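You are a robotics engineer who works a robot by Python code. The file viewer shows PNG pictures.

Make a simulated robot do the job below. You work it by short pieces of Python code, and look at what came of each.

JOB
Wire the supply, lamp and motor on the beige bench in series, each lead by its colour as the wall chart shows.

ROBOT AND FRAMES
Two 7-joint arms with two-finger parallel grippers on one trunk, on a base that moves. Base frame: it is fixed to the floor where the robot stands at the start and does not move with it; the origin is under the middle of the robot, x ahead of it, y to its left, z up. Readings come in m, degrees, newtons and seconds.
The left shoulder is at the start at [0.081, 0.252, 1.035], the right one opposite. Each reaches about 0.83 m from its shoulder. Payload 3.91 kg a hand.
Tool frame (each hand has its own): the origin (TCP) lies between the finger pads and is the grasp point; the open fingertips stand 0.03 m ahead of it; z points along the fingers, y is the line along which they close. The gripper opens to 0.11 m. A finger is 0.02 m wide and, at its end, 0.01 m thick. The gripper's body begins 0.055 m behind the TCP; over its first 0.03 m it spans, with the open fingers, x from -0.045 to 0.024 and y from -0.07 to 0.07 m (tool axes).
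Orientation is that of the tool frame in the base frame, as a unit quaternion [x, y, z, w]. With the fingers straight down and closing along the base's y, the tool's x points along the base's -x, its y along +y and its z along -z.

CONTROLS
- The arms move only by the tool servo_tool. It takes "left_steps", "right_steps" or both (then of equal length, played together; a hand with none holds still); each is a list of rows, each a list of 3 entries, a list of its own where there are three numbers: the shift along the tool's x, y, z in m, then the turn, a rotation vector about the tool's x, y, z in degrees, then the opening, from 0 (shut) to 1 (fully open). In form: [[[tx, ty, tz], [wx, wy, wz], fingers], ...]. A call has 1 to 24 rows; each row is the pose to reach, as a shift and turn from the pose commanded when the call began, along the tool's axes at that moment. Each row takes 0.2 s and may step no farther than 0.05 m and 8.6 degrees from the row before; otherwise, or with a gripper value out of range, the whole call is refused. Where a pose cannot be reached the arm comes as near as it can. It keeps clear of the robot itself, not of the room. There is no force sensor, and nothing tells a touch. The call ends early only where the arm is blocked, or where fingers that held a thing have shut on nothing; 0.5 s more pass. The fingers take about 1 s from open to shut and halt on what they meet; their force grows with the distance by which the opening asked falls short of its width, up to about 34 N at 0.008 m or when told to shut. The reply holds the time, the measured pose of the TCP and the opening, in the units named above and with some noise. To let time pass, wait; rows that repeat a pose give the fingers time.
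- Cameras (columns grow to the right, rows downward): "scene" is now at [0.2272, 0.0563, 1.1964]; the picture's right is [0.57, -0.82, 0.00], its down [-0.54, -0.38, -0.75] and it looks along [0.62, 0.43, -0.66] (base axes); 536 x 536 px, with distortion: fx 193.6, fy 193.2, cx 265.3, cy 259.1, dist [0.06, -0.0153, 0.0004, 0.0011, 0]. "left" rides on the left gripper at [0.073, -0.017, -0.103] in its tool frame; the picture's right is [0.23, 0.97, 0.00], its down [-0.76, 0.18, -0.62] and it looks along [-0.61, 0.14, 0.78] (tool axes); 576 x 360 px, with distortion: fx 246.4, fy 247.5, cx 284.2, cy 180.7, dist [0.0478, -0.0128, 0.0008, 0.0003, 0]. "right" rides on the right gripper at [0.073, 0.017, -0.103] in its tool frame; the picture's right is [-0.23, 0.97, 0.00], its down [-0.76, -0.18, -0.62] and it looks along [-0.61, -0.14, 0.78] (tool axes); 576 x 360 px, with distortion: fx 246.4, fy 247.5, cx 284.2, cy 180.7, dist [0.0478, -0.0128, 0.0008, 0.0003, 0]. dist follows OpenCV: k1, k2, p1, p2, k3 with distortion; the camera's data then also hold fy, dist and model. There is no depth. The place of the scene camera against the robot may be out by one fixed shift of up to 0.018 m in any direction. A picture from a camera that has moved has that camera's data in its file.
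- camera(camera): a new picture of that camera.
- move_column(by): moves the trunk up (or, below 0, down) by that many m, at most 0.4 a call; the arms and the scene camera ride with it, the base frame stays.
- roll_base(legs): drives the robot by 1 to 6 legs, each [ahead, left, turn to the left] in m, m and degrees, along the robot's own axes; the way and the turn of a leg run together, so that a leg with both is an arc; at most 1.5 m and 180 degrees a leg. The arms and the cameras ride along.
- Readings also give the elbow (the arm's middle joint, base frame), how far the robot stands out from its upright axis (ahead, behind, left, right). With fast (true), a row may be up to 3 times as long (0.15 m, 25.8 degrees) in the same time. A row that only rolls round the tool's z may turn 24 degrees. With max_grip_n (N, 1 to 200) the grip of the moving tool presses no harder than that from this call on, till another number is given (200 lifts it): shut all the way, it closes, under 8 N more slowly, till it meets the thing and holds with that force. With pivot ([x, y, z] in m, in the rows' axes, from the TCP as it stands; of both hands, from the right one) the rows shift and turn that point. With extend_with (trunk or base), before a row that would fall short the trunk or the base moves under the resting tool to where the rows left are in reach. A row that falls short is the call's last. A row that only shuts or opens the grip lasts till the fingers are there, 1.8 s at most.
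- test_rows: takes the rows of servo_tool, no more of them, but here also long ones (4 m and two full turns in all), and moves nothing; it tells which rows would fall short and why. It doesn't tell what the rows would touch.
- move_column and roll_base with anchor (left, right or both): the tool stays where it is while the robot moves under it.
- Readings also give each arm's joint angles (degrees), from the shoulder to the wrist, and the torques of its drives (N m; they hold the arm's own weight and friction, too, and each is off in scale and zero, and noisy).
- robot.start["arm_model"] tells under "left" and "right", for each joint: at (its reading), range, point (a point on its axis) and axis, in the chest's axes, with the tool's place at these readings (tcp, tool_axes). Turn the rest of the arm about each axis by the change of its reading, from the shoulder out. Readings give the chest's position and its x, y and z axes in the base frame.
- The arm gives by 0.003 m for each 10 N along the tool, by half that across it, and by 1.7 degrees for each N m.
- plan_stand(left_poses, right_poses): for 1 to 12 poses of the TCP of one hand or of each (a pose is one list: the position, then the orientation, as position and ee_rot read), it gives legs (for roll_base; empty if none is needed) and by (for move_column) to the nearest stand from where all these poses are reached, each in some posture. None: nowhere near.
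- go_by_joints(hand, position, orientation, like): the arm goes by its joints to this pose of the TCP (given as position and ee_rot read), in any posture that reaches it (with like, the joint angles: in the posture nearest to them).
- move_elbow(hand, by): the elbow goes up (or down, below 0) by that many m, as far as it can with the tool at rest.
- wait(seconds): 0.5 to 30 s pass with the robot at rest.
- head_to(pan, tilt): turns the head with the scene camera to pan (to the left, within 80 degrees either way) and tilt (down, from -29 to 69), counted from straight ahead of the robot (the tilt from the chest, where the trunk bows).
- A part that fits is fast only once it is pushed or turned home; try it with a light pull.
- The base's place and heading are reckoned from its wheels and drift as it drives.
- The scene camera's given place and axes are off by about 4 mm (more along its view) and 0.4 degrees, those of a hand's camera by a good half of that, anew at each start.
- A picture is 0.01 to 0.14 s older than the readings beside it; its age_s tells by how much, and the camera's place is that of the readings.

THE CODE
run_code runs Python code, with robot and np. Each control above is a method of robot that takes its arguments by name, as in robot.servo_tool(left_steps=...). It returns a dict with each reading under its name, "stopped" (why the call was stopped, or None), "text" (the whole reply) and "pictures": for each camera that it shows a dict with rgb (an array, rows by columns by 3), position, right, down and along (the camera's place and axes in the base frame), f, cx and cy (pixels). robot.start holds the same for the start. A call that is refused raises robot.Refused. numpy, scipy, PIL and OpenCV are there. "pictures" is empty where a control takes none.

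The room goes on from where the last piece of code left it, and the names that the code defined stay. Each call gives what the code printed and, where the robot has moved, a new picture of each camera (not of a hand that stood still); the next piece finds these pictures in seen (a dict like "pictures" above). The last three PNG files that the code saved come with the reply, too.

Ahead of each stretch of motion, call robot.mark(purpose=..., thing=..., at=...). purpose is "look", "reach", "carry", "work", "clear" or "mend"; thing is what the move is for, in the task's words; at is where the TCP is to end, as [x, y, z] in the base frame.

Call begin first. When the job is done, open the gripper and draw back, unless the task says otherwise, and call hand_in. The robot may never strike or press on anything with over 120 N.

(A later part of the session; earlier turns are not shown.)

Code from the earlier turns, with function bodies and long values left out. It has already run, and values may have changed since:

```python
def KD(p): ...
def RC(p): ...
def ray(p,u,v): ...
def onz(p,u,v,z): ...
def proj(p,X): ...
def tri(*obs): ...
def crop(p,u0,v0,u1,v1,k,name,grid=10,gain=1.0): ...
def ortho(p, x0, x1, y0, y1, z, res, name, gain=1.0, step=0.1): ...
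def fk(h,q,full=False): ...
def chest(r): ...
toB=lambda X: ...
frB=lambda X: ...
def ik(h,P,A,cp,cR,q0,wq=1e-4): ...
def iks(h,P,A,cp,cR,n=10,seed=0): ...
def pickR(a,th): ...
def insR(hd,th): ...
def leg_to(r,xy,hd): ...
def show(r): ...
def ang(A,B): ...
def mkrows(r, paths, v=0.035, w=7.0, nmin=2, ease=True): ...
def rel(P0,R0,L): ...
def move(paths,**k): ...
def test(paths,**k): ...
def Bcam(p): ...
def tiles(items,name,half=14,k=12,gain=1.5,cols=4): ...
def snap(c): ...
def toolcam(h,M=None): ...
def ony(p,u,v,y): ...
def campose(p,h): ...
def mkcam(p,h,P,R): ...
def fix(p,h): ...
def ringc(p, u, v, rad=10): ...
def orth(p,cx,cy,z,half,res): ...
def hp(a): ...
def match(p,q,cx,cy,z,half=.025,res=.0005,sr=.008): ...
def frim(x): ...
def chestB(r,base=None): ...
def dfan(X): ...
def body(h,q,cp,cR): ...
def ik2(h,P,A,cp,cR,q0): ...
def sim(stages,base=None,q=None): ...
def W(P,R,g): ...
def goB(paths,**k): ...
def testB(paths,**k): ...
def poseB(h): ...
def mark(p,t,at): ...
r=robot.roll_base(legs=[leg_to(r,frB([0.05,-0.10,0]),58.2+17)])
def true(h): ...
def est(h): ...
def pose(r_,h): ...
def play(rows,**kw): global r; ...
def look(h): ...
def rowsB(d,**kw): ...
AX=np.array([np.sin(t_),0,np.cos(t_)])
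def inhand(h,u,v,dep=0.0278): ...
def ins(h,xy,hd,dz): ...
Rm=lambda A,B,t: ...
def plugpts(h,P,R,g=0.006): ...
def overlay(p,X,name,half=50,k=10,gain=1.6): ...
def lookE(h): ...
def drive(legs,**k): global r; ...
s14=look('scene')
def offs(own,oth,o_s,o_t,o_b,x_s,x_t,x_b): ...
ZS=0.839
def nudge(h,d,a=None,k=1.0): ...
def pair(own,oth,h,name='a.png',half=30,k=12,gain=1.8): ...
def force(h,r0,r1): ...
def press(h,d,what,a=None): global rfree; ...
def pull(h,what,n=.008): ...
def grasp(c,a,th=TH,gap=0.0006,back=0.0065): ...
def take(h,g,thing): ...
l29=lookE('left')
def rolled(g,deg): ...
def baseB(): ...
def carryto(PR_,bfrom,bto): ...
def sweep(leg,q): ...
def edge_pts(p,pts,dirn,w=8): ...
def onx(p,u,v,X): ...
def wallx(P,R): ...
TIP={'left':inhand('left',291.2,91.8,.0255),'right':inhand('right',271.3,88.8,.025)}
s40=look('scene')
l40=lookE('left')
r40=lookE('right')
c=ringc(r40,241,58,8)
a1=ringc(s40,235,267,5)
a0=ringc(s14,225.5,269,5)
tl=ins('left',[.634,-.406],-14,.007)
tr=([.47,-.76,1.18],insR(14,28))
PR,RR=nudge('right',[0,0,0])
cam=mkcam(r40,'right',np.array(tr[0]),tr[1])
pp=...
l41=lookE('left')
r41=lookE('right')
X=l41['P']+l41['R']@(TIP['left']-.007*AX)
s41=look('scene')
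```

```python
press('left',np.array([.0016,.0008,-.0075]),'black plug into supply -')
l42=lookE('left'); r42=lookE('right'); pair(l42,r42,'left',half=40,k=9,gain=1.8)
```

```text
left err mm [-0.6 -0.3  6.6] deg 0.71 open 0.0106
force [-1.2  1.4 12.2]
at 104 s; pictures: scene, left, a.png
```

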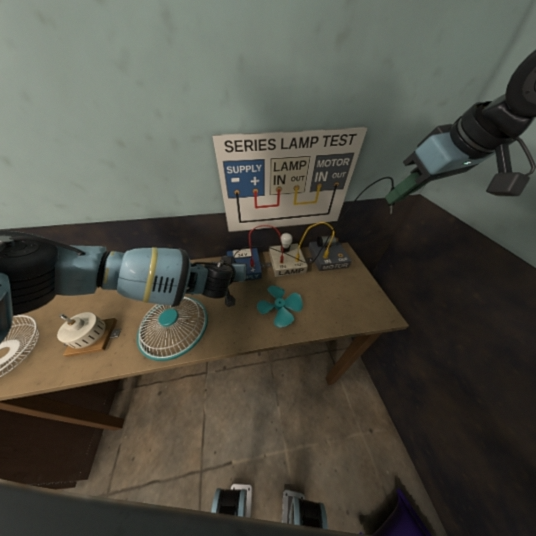

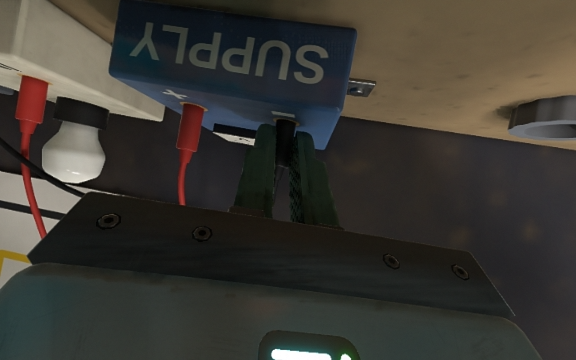

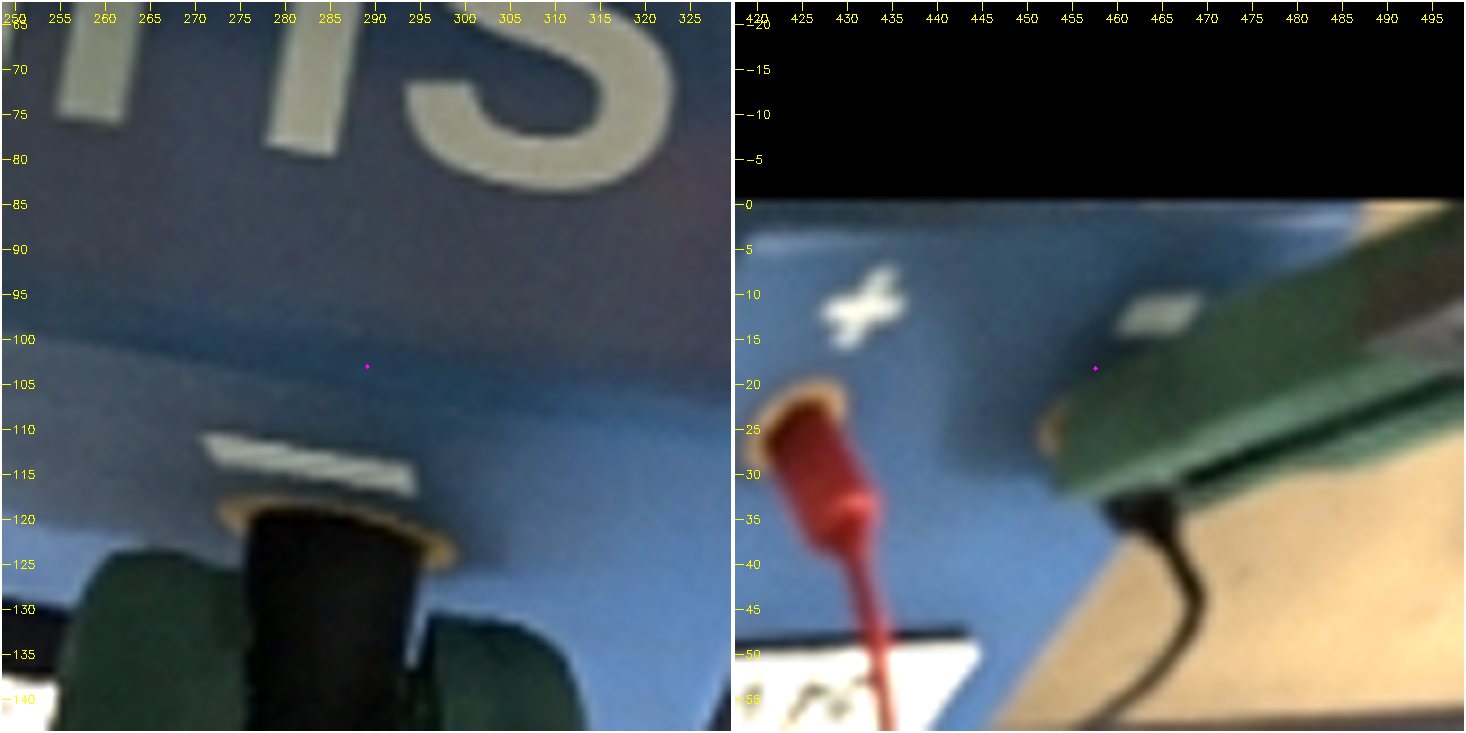

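```python
pull('left','black plug in supply -',n=.0078)
l43=lookE('left'); r43=lookE('right'); pair(l43,r43,'left',half=40,k=9,gain=1.8)
crop(r43,200,0,576,130,4,'b.png',gain=1.6,grid=20)
s43=look('scene');crop(s43,210,160,410,330,6,'c.png',gain=1.8,grid=20)
c=ringc(r43,228,32,9);print(onz(r43,*c[:2],ZS))
```

```text
left err mm [ 0.1  0.7 -1.1] deg 0.26 open 0.0106
force [ 1.6 -0.5 -0.8]
[ 0.636  -0.8075  0.839 ]
at 105 s; pictures: scene, a.png, b.png, c.png
```

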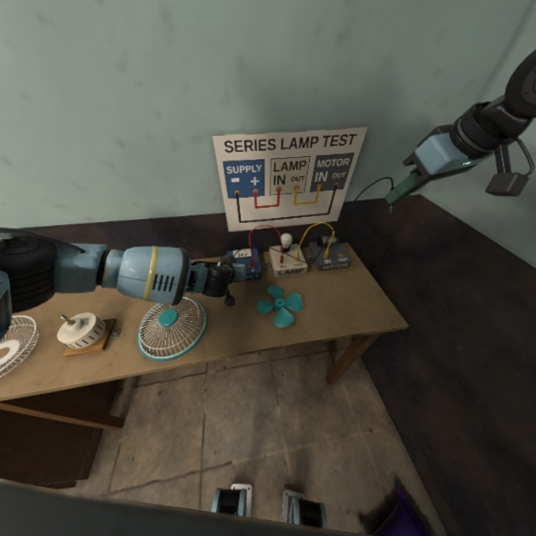

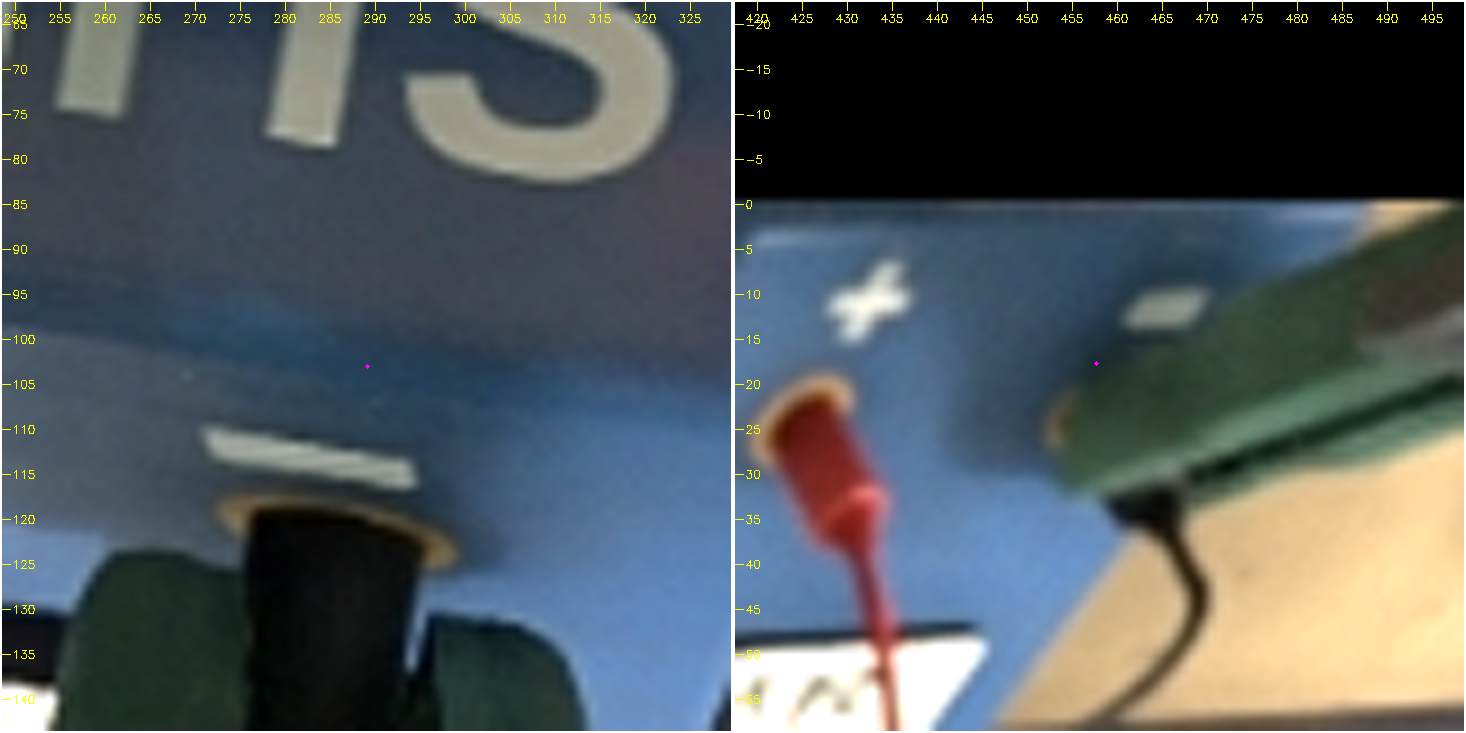

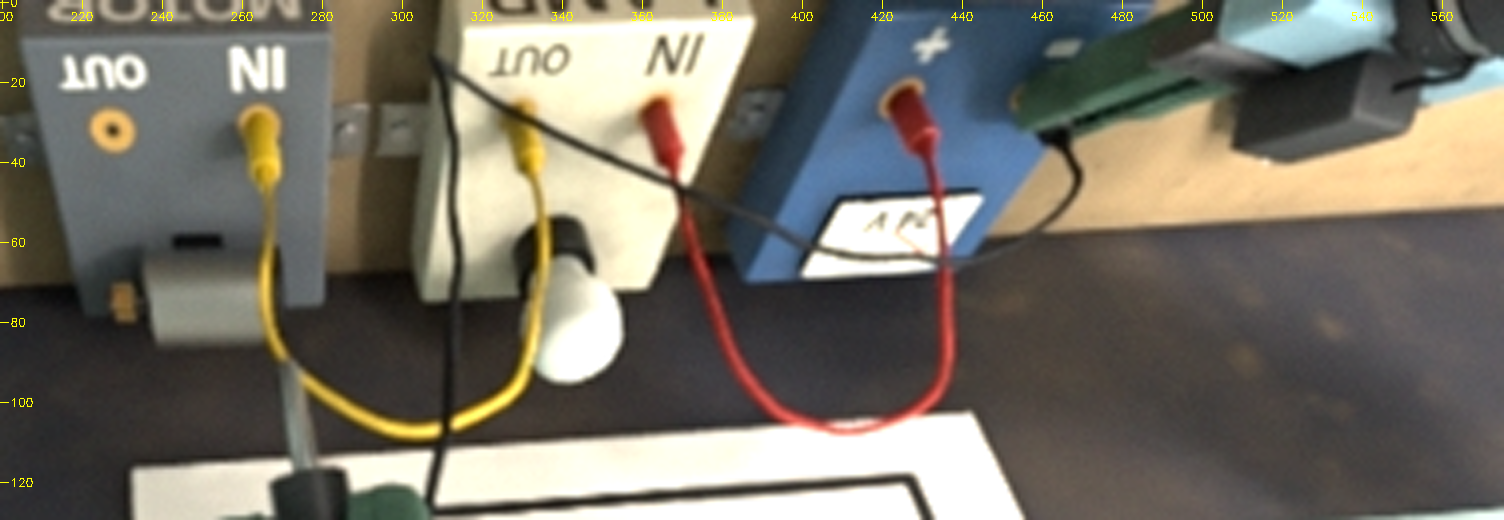

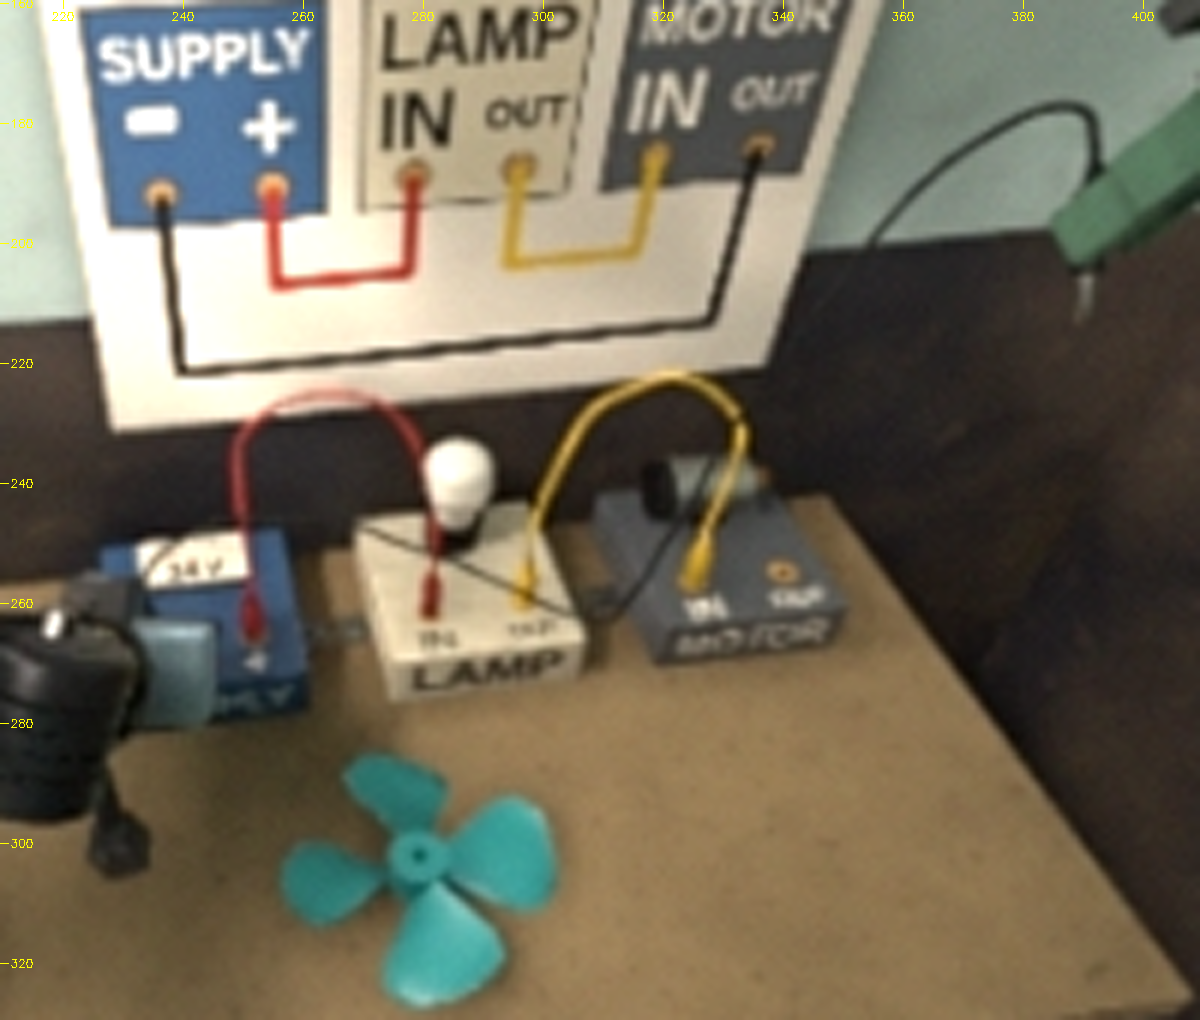

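```python
P0,R=nudge('left',[0,0,-.0013]);PR,RR=nudge('right',[0,0,0])
vl=ins('left',[.54,-.475],-35,.045);mid=([.525,-.81,.985],insR(-6,47))
pp={'left':[(P0-.045*R[:,2],R,.27),(*vl,.27)],'right':[(PR+[.008,-.02,-.06],Rm(RR,mid[1],.3),0),(*mid,0)]}
q=sim([{h:pp[h][i] for h in pp} for i in range(2)]+[{'right':ins('right',[.633,-.807],-8,-.024)}])
print(proj(mkcam(l43,'left',*vl),[[.633,-.807,ZS]]))
if testB(pp):
    mark('clear','black plug in supply -',vl[0])
    rowsB({'left':[(P0,R,0.0),(P0,R,0.27)]})
    mark('carry','black lead to motor OUT',ins('right',[.633,-.807],-8,.006)[0])
    goB(pp,v=.02); show(r)
s44=look('scene');l44=lookE('left'); r44=lookE('right');crop(s44,210,160,410,330,6,'c.png',gain=1.8,grid=20)
```

```text
{'err': 0.0, 'fan': 0.412, 'wallX': 0.604, 'arms': 0.368, 'minY': -1.005}
     left [ 105.   34. -117.  105.   19.  -62.  104.] elbow [ 0.4  -0.08  1.16] wrist [ 0.43 -0.35  1.02]
     right [ 132.   50. -106.  102.   86.  -59.   32.] elbow [ 0.1  -0.94  1.28] wrist [ 0.37 -0.79  1.28]
{'err': 0.0, 'fan': 0.413, 'wallX': 0.568, 'arms': 0.278, 'minY': -1.007}
     left [ 110.   32. -117.  112.   19.  -54.   95.] elbow [ 0.4  -0.1   1.19] wrist [ 0.4  -0.37  1.05]
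     right [ 113.   48. -109.   98.   46.  -44.   66.] elbow [ 0.13 -0.94  1.2 ] wrist [ 0.39 -0.8   1.11]
{'err': 0.0, 'fan': 0.426, 'wallX': 0.606, 'arms': 0.258, 'minY': -0.995}
     right [  96.   30. -106.   67.   29.  -30.   75.] elbow [ 0.2  -0.87  1.12] wrist [ 0.46 -0.78  0.98]
[[129.5646  86.9661]]
every row is in reach
left err mm [-0.8  1.2  0.5] deg 0.22 open 0.0297
left err mm [-0.4  0.6  1.5] deg 0.34 open 0.0297
right err mm [-0.2  0.3  0.7] deg 0.21 open 0.0109
t 108.4 stopped None
left B [ 0.5187 -0.4599  0.9361] open 0.0297 q [110.0, 32.1, -116.6, 112.7, 19.5, -54.4, 94.8] elbowB [ 0.4033 -0.0973  1.1825]
right B [ 0.5247 -0.8086  0.9861] open 0.0109 q [114.2, 48.1, -109.9, 98.6, 46.1, -43.8, 66.4] elbowB [ 0.1313 -0.9416  1.2023]
baseB [-0.0276 -0.4045] -14.6 chestB [-0.0056 -0.4104  1.2039] out [0.668, 0.28, 0.479, 0.557] trunk [-0.455, 0.059]
at 108 s; pictures: scene, right, left, c.png
```

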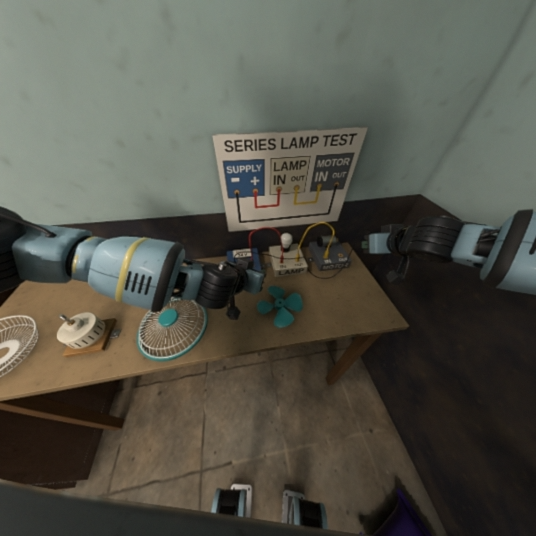

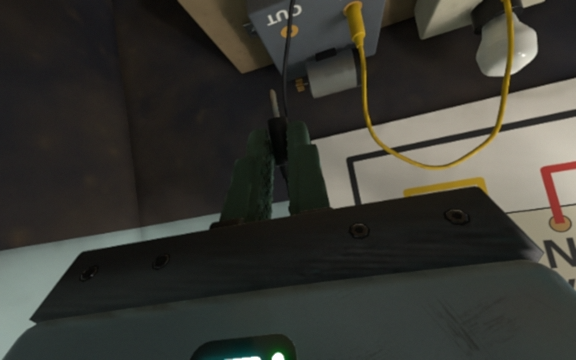

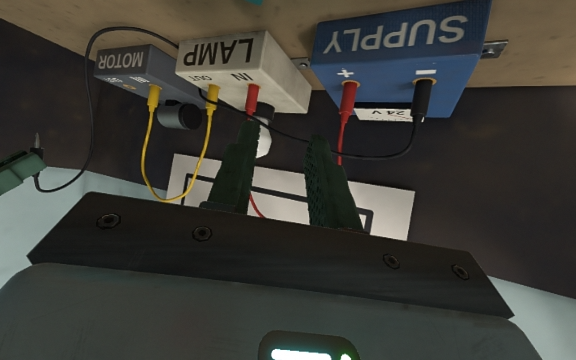

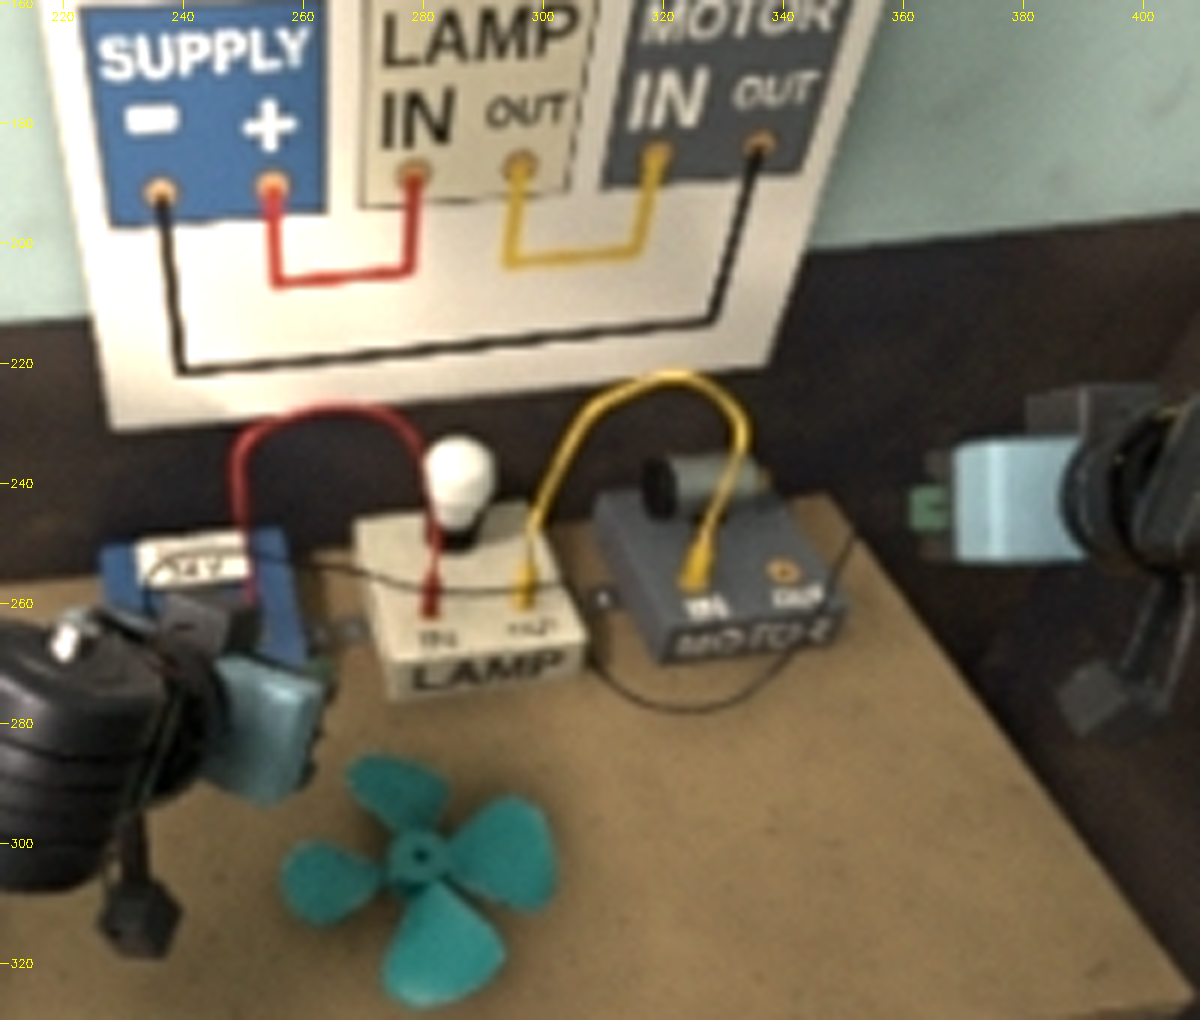

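```python
Lp=np.array([(40,190),(60,187),(80,175),(90,150),(92,120),(86,90),(85,60),(92,38),(110,28),(140,30),(175,44)],float)
Ld=np.vstack([np.linspace(Lp[i],Lp[i+1],20) for i in range(len(Lp)-1)])
for p,uv in[(r44,(285,110)),(r44,(284,70)),(r44,(288,35)),(r44,(292,3)),(s44,(323,278)),(s44,(340,269)),(s44,(350,254))]:
    c=[tri((p,*uv),(l44,*x)) for x in Ld];c=[x for x in c if .45<x[0][0]<.74];b=min(c,key=lambda x:x[1][0]);print(uv,b)
print('mo',onz(r44,289.5,31,ZS))
tr=ins('right',[.633,-.807],-5,.006)
pp={'right':[([.555,-.85,.97],insR(0,50),0),(*ins('right',[.622,-.843],-2,.04),0),(*ins('right',[.633,-.815],-5,.016),0),(*tr,0)]}
q=sim([{'right':x} for x in pp['right']]);testB(pp)
```

```text
(285, 110) (array([ 0.6018, -0.817 ,  0.926 ]), [0.0003, 0.0003])
(284, 70) (array([ 0.5944, -0.8106,  0.8976]), [0.0003, 0.0003])
(288, 35) (array([ 0.5833, -0.8012,  0.878 ]), [0.0003, 0.0003])
(292, 3) (array([ 0.5753, -0.7933,  0.8622]), [0.0001, 0.0001])
(323, 278) (array([ 0.5362, -0.7079,  0.841 ]), [0.0, 0.0])
(340, 269) (array([ 0.5672, -0.7841,  0.8402]), [0.0002, 0.0002])
(350, 254) (array([ 0.5954, -0.8222,  0.8826]), [0.0003, 0.0003])
mo [ 0.6345 -0.8057  0.839 ]
{'err': 0.0, 'fan': 0.424, 'wallX': 0.554, 'arms': 0.285, 'minY': -1.001}
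     right [ 113.   47. -113.   86.   53.  -28.   53.] elbow [ 0.13 -0.94  1.2 ] wrist [ 0.41 -0.85  1.09]
{'err': 0.0, 'fan': 0.424, 'wallX': 0.594, 'arms': 0.312, 'minY': -0.994}
     right [ 105.   39. -110.   73.   47.  -24.   58.] elbow [ 0.17 -0.91  1.16] wrist [ 0.45 -0.84  1.05]
{'err': 0.0, 'fan': 0.424, 'wallX': 0.605, 'arms': 0.277, 'minY': -0.965}
     right [ 100.   34. -106.   71.   38.  -29.   66.] elbow [ 0.19 -0.89  1.14] wrist [ 0.46 -0.8   1.02]
{'err': 0.0, 'fan': 0.424, 'wallX': 0.605, 'arms': 0.269, 'minY': -0.946}
     right [  99.   33. -105.   70.   36.  -29.   68.] elbow [ 0.19 -0.88  1.13] wrist [ 0.46 -0.79  1.01]
every row is in reach
at 108 s; pictures: scene
```

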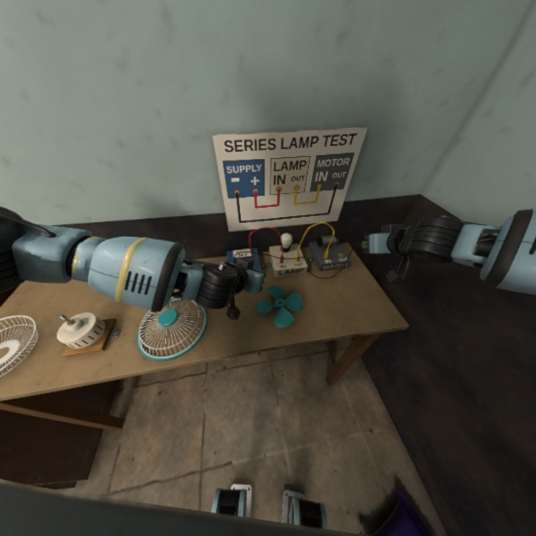

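```python
pp={'right':[([.545,-.88,.975],insR(2,50),0),(*ins('right',[.618,-.885],0,.065),0)]}
q=sim([{'right':x} for x in pp['right']])
mark('carry','black lead to motor OUT',tr[0])
if testB(pp): goB(pp,v=.018); show(r)
s45=look('scene');l45=lookE('left'); r45=lookE('right');crop(s45,210,160,410,330,6,'c.png',gain=1.8,grid=20)
```

```text
{'err': 0.0, 'fan': 0.424, 'wallX': 0.544, 'arms': 0.29, 'minY': -1.008}
     right [ 115.   50. -116.   85.   63.  -23.   42.] elbow [ 0.12 -0.95  1.21] wrist [ 0.4  -0.89  1.1 ]
{'err': 0.0, 'fan': 0.424, 'wallX': 0.59, 'arms': 0.355, 'minY': -1.004}
     right [ 111.   41. -115.   71.   66.  -18.   40.] elbow [ 0.16 -0.92  1.19] wrist [ 0.44 -0.89  1.07]
every row is in reach
right err mm [-0.2 -1.1  0.4] deg 0.25 open 0.0109
t 110.6 stopped None
left B [ 0.5191 -0.4595  0.9359] open 0.0297 q [109.9, 32.2, -116.8, 112.5, 19.3, -53.7, 94.5] elbowB [ 0.4013 -0.0937  1.1861]
right B [ 0.5925 -0.8859  0.9544] open 0.0109 q [110.1, 41.7, -114.5, 71.1, 64.7, -18.9, 40.5] elbowB [ 0.1576 -0.9205  1.1867]
baseB [-0.0276 -0.4045] -14.6 chestB [-0.0057 -0.4098  1.2045] out [0.755, 0.28, 0.48, 0.528] trunk [-0.455, 0.059]
at 111 s; pictures: scene, right, c.png
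```

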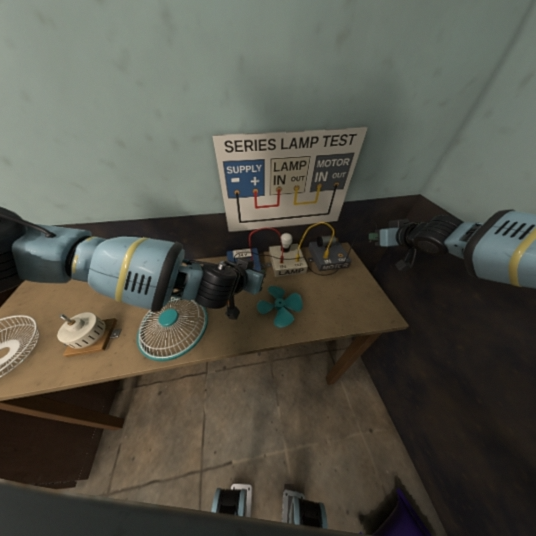

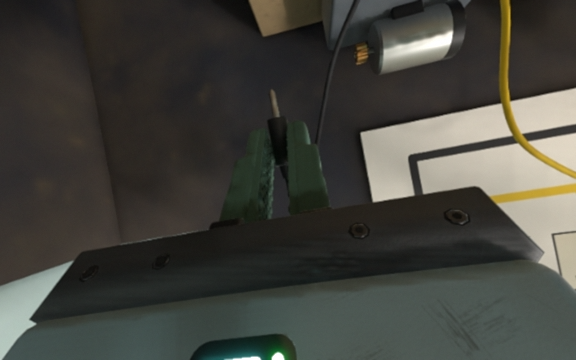

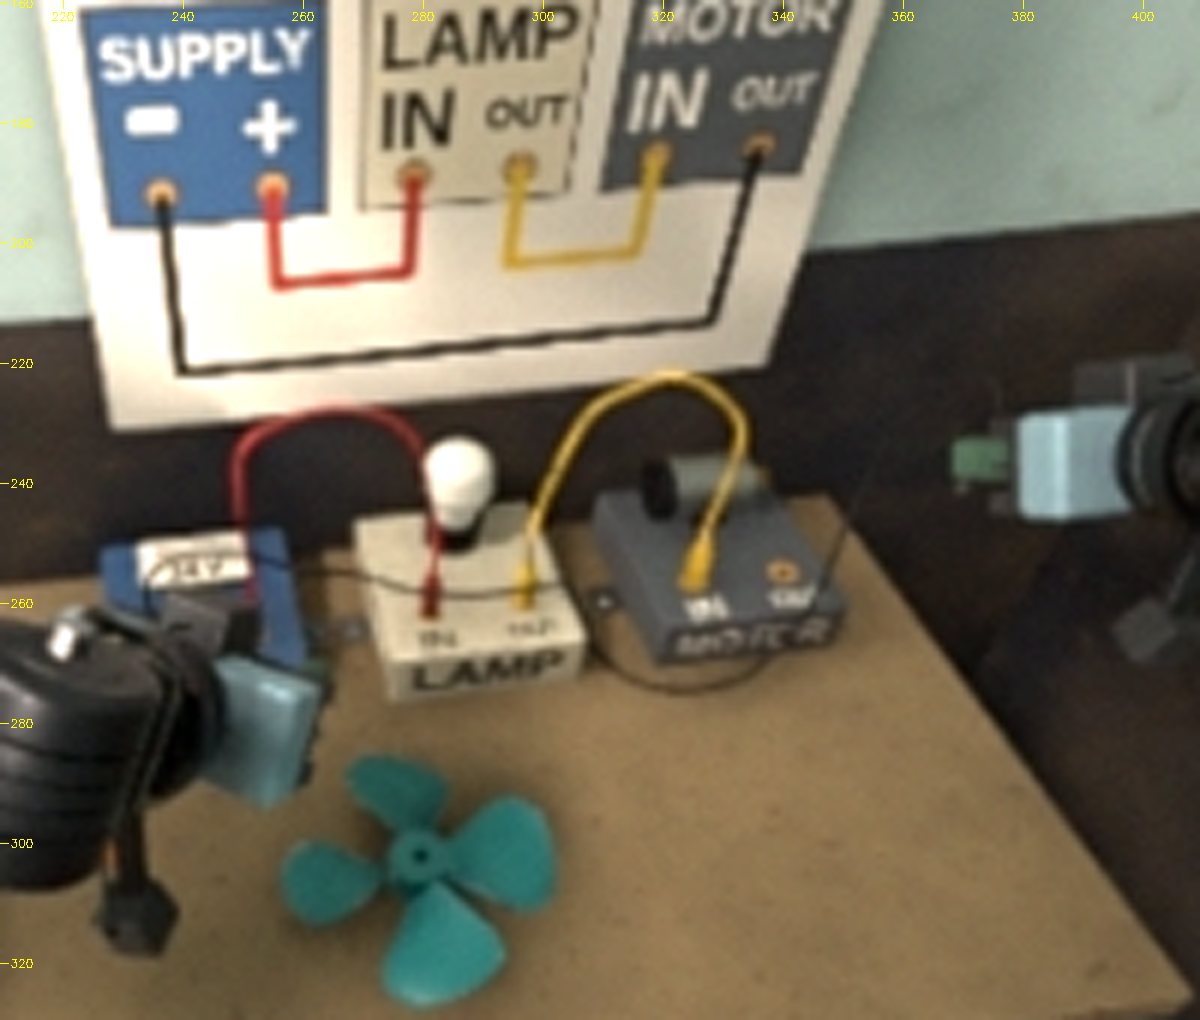

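```python
crop(l45,20,10,240,220,6,'a.png',gain=2.2)
crop(s45,300,200,420,290,10,'b.png',gain=2.6)
```

```text
at 111 s; pictures: a.png, b.png
```

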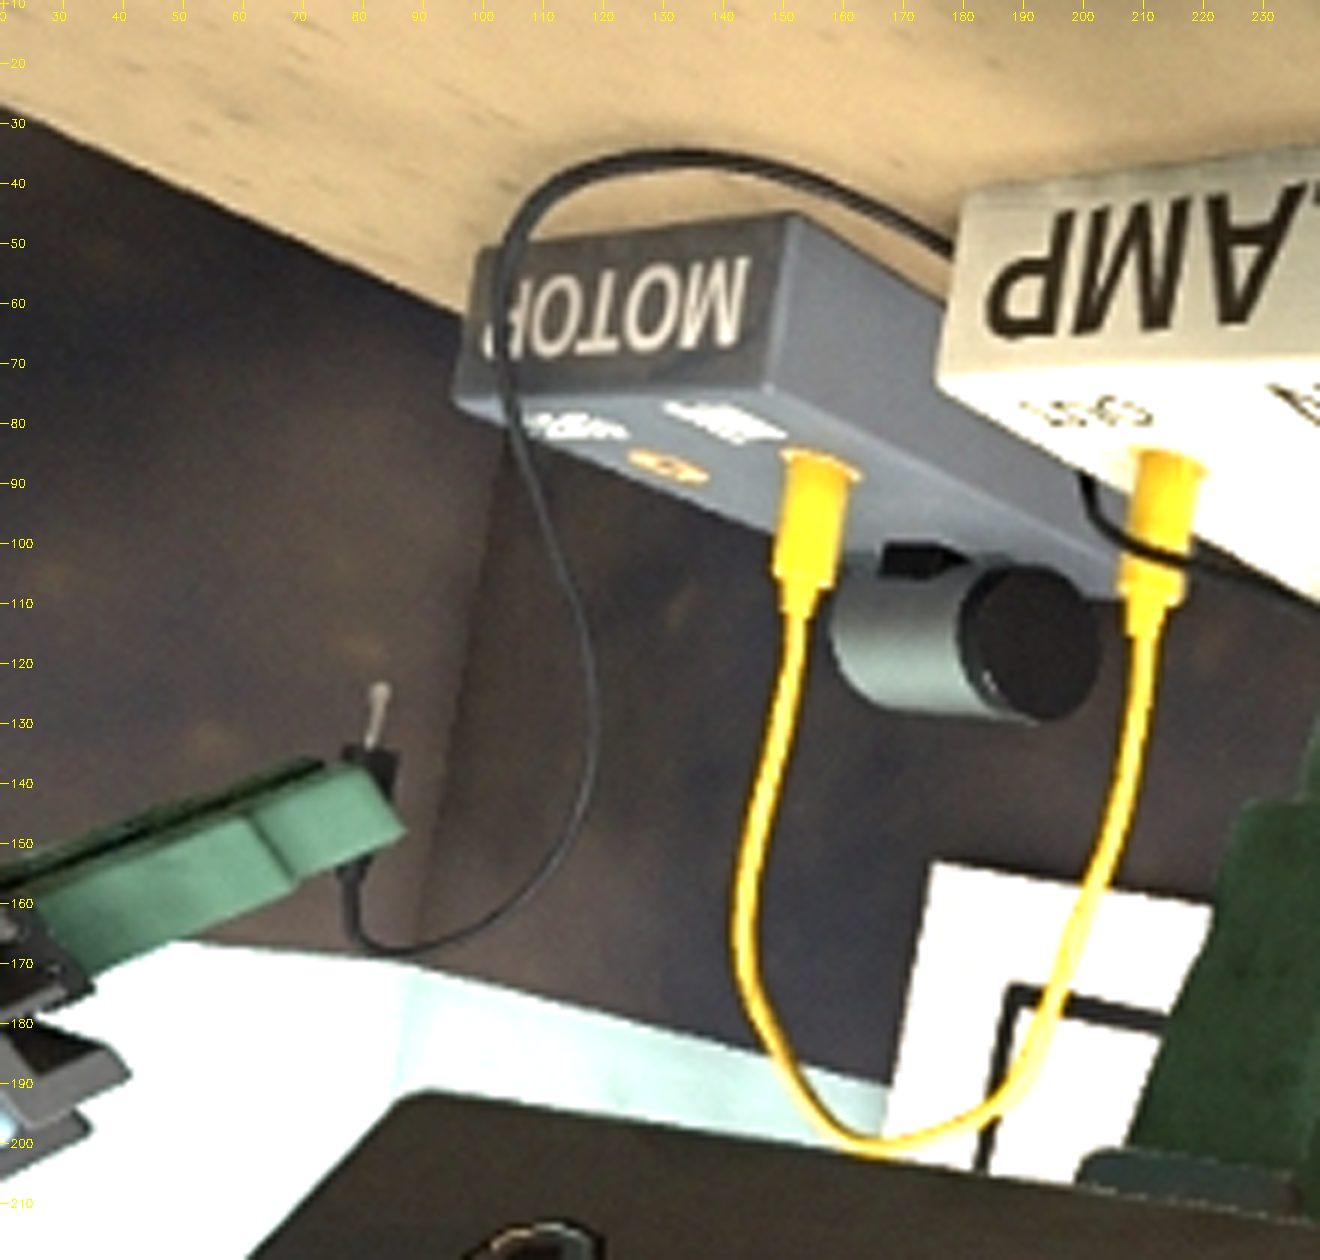

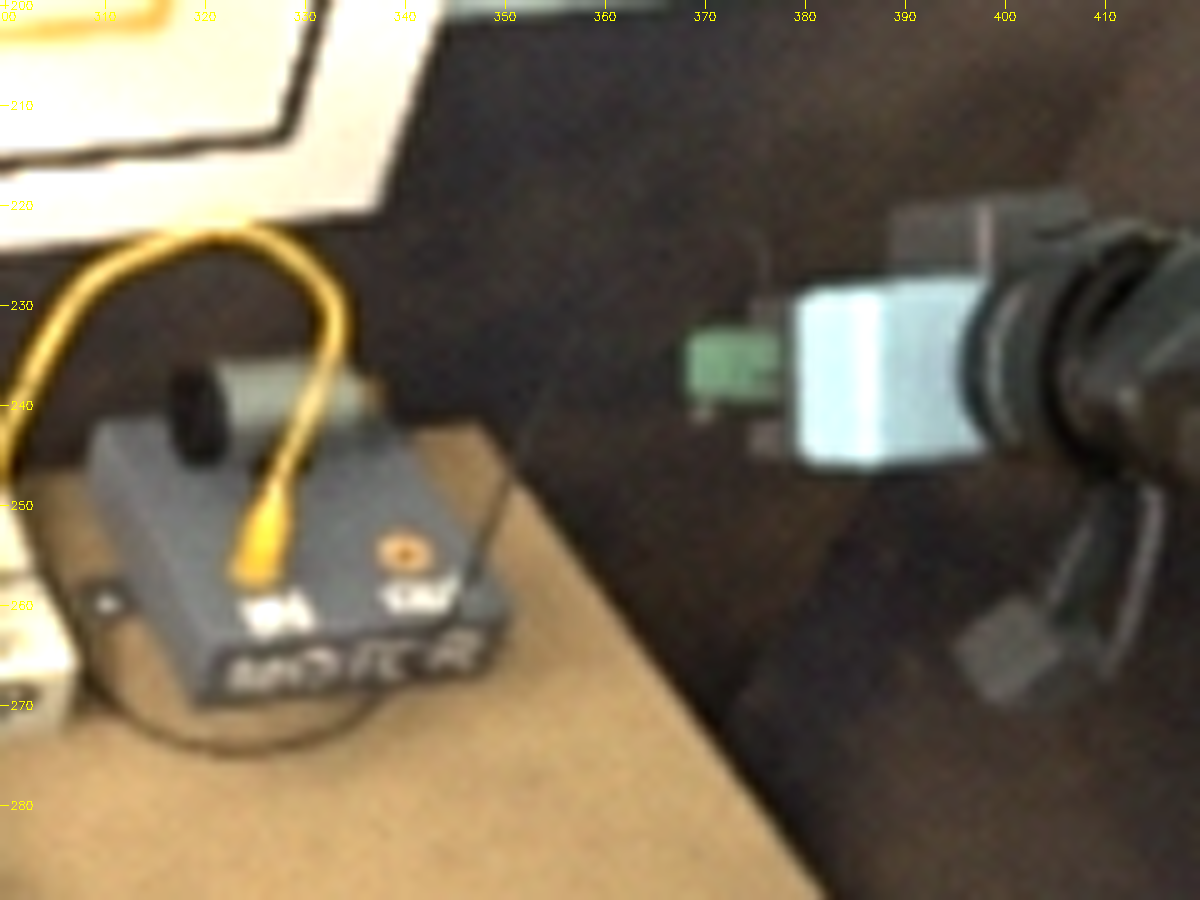

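```python
pp={'right':[(*ins('right',[.605,-.895],-12,.02),0)]}
q=sim([{'right':x} for x in pp['right']])
if testB(pp): goB(pp,v=.012,w=4); show(r)
s46=look('scene');l46=lookE('left'); r46=lookE('right')
crop(l46,20,0,240,210,5,'a.png',gain=2.0)
crop(s46,260,200,420,330,7,'b.png',gain=2.4)
```

```text
{'err': 0.0, 'fan': 0.423, 'wallX': 0.587, 'arms': 0.339, 'minY': -0.98}
     right [  99.   42. -104.   73.   37.  -30.   67.] elbow [ 0.15 -0.92  1.14] wrist [ 0.43 -0.86  1.03]
every row is in reach
right err mm [-0.5 -0.1  1.4] deg 0.16 open 0.0109
t 111.9 stopped None
left B [ 0.5189 -0.4583  0.9345] open 0.0297 q [109.8, 32.3, -116.8, 112.5, 19.3, -53.6, 94.5] elbowB [ 0.4013 -0.0937  1.1861]
right B [ 0.5803 -0.8896  0.9116] open 0.0109 q [100.2, 41.8, -105.0, 73.3, 37.3, -30.1, 67.4] elbowB [ 0.1531 -0.9191  1.1463]
baseB [-0.0276 -0.4045] -14.6 chestB [-0.0058 -0.4097  1.2046] out [0.742, 0.28, 0.48, 0.525] trunk [-0.455, 0.059]
at 112 s; pictures: scene, right, a.png, b.png
```

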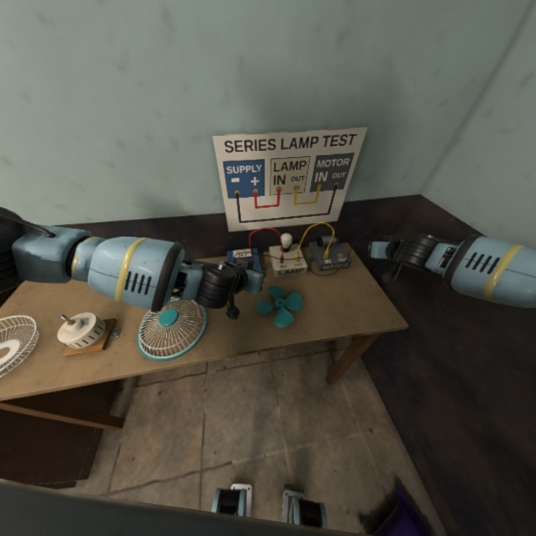

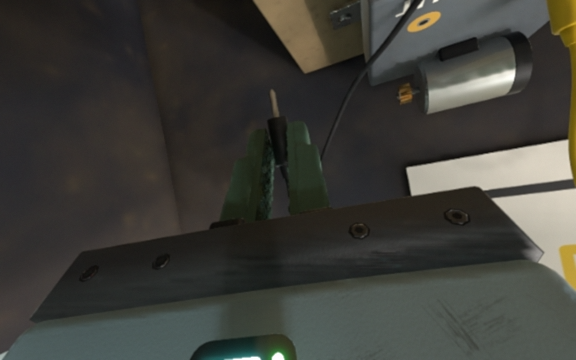

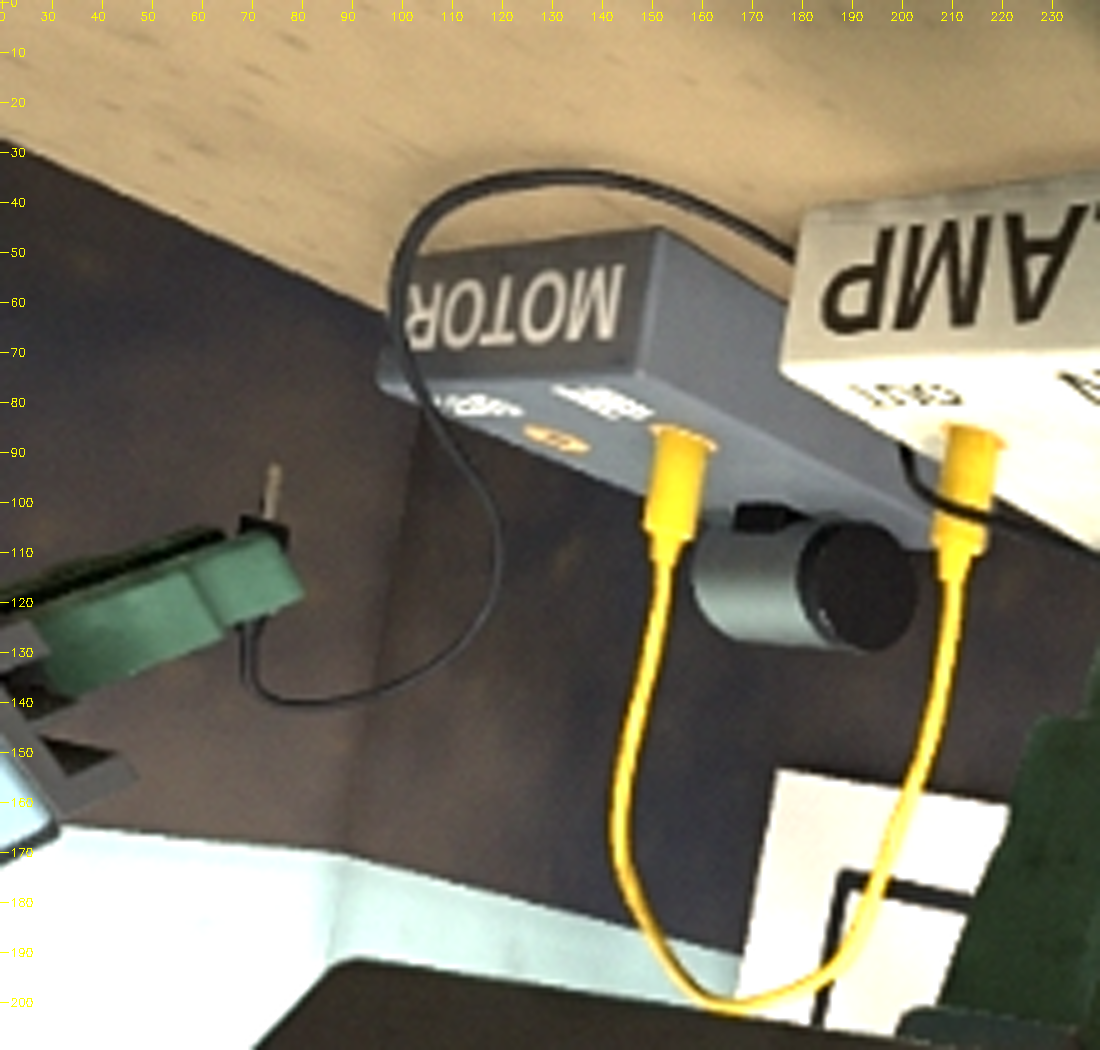

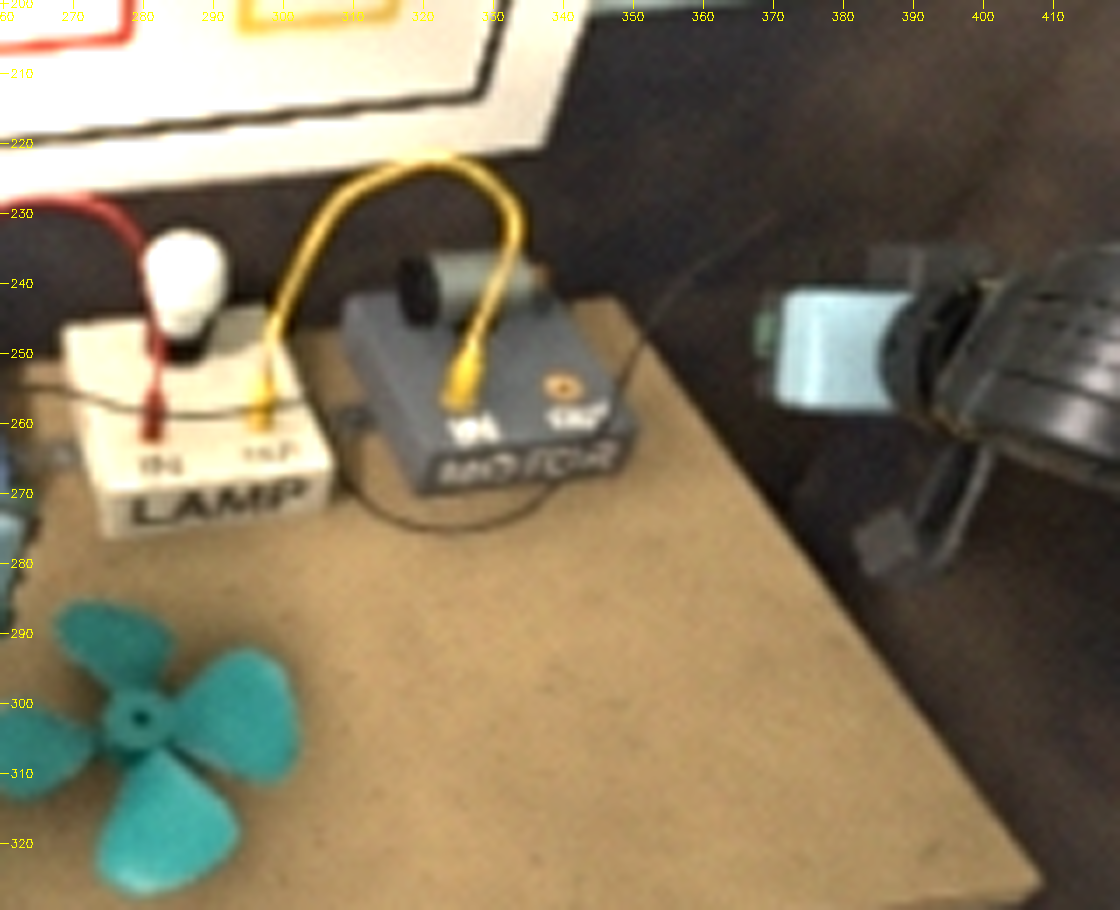

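```python
Lp=np.array([(99,55),(100,70),(105,82),(112,92),(118,102),(120,112),(117,123),(108,133),(95,138),(80,140)],float)
Ld=np.vstack([np.linspace(Lp[i],Lp[i+1],20) for i in range(len(Lp)-1)]);pts=[]
for uv in[(414,3),(395,32),(368,66),(345,102),(325,148)]:
    c=[tri((r46,*uv),(l46,*x)) for x in Ld];b=min(c,key=lambda x:x[1][0]);print(uv,b);pts.append(b[0])
c=ringc(r46,424,21,24);M=onz(r46,*c[:2],ZS);print('mo',M,tri((r46,*c[:2]),(l46,130.7,87.2)))
tr=ins('right',[.634,-.806],-12,.006)
pp={'right':[(*ins('right',[.592,-.85],-12,.026),0),(*ins('right',[.595,-.812],-12,.026),0),(*ins('right',[.615,-.802],-12,.018),0),(*tr,0)]}
mark('carry','black lead to motor OUT',tr[0])
if pts[0][2]<.856 and testB(pp): goB(pp,v=.013); show(r)
l47=lookE('left'); r47=lookE('right')
X=r47['P']+r47['R']@(TIP['right']-.007*AX)
tiles([(r47,*proj(r47,X)[0])],'a.png',half=30,k=12,cols=1);tiles([(l47,*proj(l47,X)[0])],'b.png',half=15,k=24,cols=1)
```

```text
(414, 3) (array([ 0.6033, -0.8159,  0.844 ]), [0.0001, 0.0001])
(395, 32) (array([ 0.6141, -0.8241,  0.8489]), [0.0001, 0.0001])
(368, 66) (array([ 0.6309, -0.8391,  0.8552]), [0.0002, 0.0002])
(345, 102) (array([ 0.6502, -0.8574,  0.868 ]), [0.0001, 0.0001])
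(325, 148) (array([ 0.6592, -0.8788,  0.8963]), [0.0002, 0.0002])
mo [ 0.6357 -0.8057  0.839 ] (array([ 0.6336, -0.8062,  0.8396]), [0.0003, 0.0003])
every row is in reach
right err mm [-1.   0.8 -0.1] deg 0.25 open 0.0109
t 114.8 stopped None
left B [ 0.5188 -0.4584  0.9347] open 0.0297 q [109.9, 32.3, -116.8, 112.5, 19.3, -53.7, 94.5] elbowB [ 0.4013 -0.0937  1.1861]
right B [ 0.6084 -0.8004  0.8952] open 0.0109 q [96.7, 31.4, -101.3, 71.4, 30.9, -38.2, 74.1] elbowB [ 0.1955 -0.8766  1.1238]
baseB [-0.0276 -0.4045] -14.6 chestB [-0.0057 -0.4098  1.2044] out [0.747, 0.28, 0.48, 0.475] trunk [-0.455, 0.059]
at 115 s; pictures: scene, right, a.png, b.png
```

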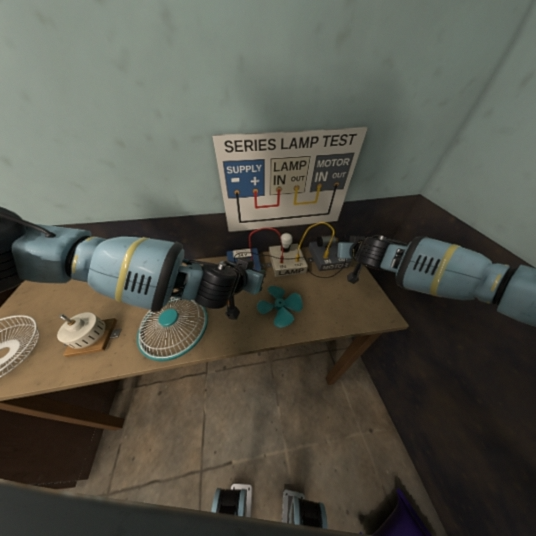

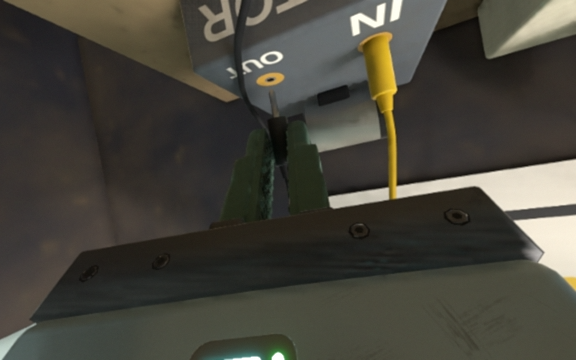

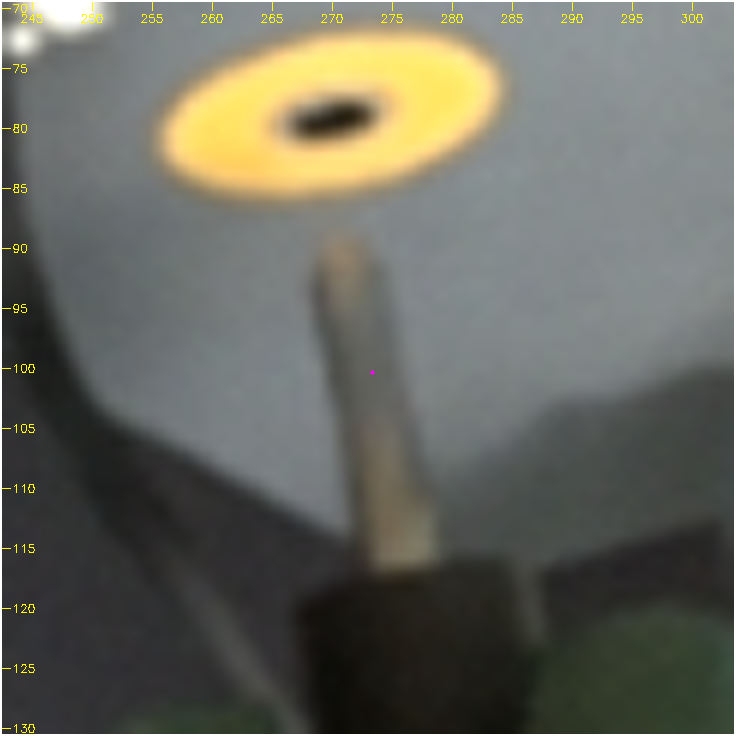

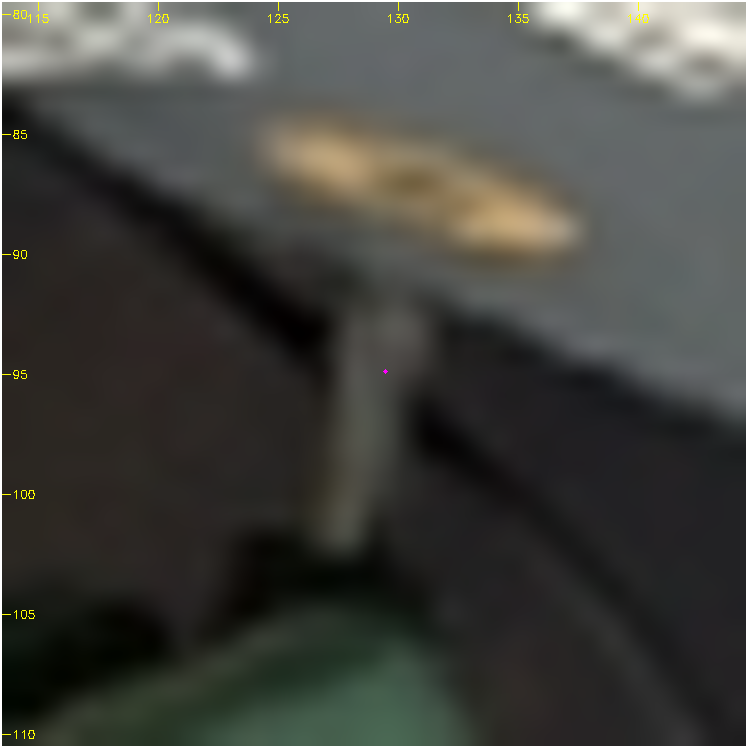

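```python
d,a=offs(r47,l47,(269.9,79.3),(270.9,88.4),(275.6,116.5),(131.0,87.3),(129.7,91.2),(127.7,102.3))
d2=onz(r47,269.9,79.3,ZS+.0005)-(r47['P']+r47['R']@TIP['right']);print('own cam',d2*1000)
if np.linalg.norm(d[:2])<.003 and np.linalg.norm(d-d2)<.002:
    press('right',.7*d+.3*d2,'black plug into motor OUT')
    l48=lookE('left'); r48=lookE('right'); pair(r48,l48,'right',half=40,k=9,gain=1.8)
```

```text
socket [ 0.6329 -0.8049  0.8396] [0.0004, 0.0004] tip [ 0.6319 -0.8049  0.8457] [0.0007, 0.0007] 
S-T mm [ 0.9749  0.0284 -6.1076] axis [-0.0021  0.0148 -0.9999] model axis [-0.0034  0.0009 -1.    ] 
tip in tool [0.0239 0.0001 0.0491] dep 0.02401341180876981
own cam [-0.7749  0.4653 -5.3227]
right err mm [-0.6  0.6  6.1] deg 0.62 open 0.0109
force [-1.6  0.7  9.9]
at 117 s; pictures: scene, right, a.png
```

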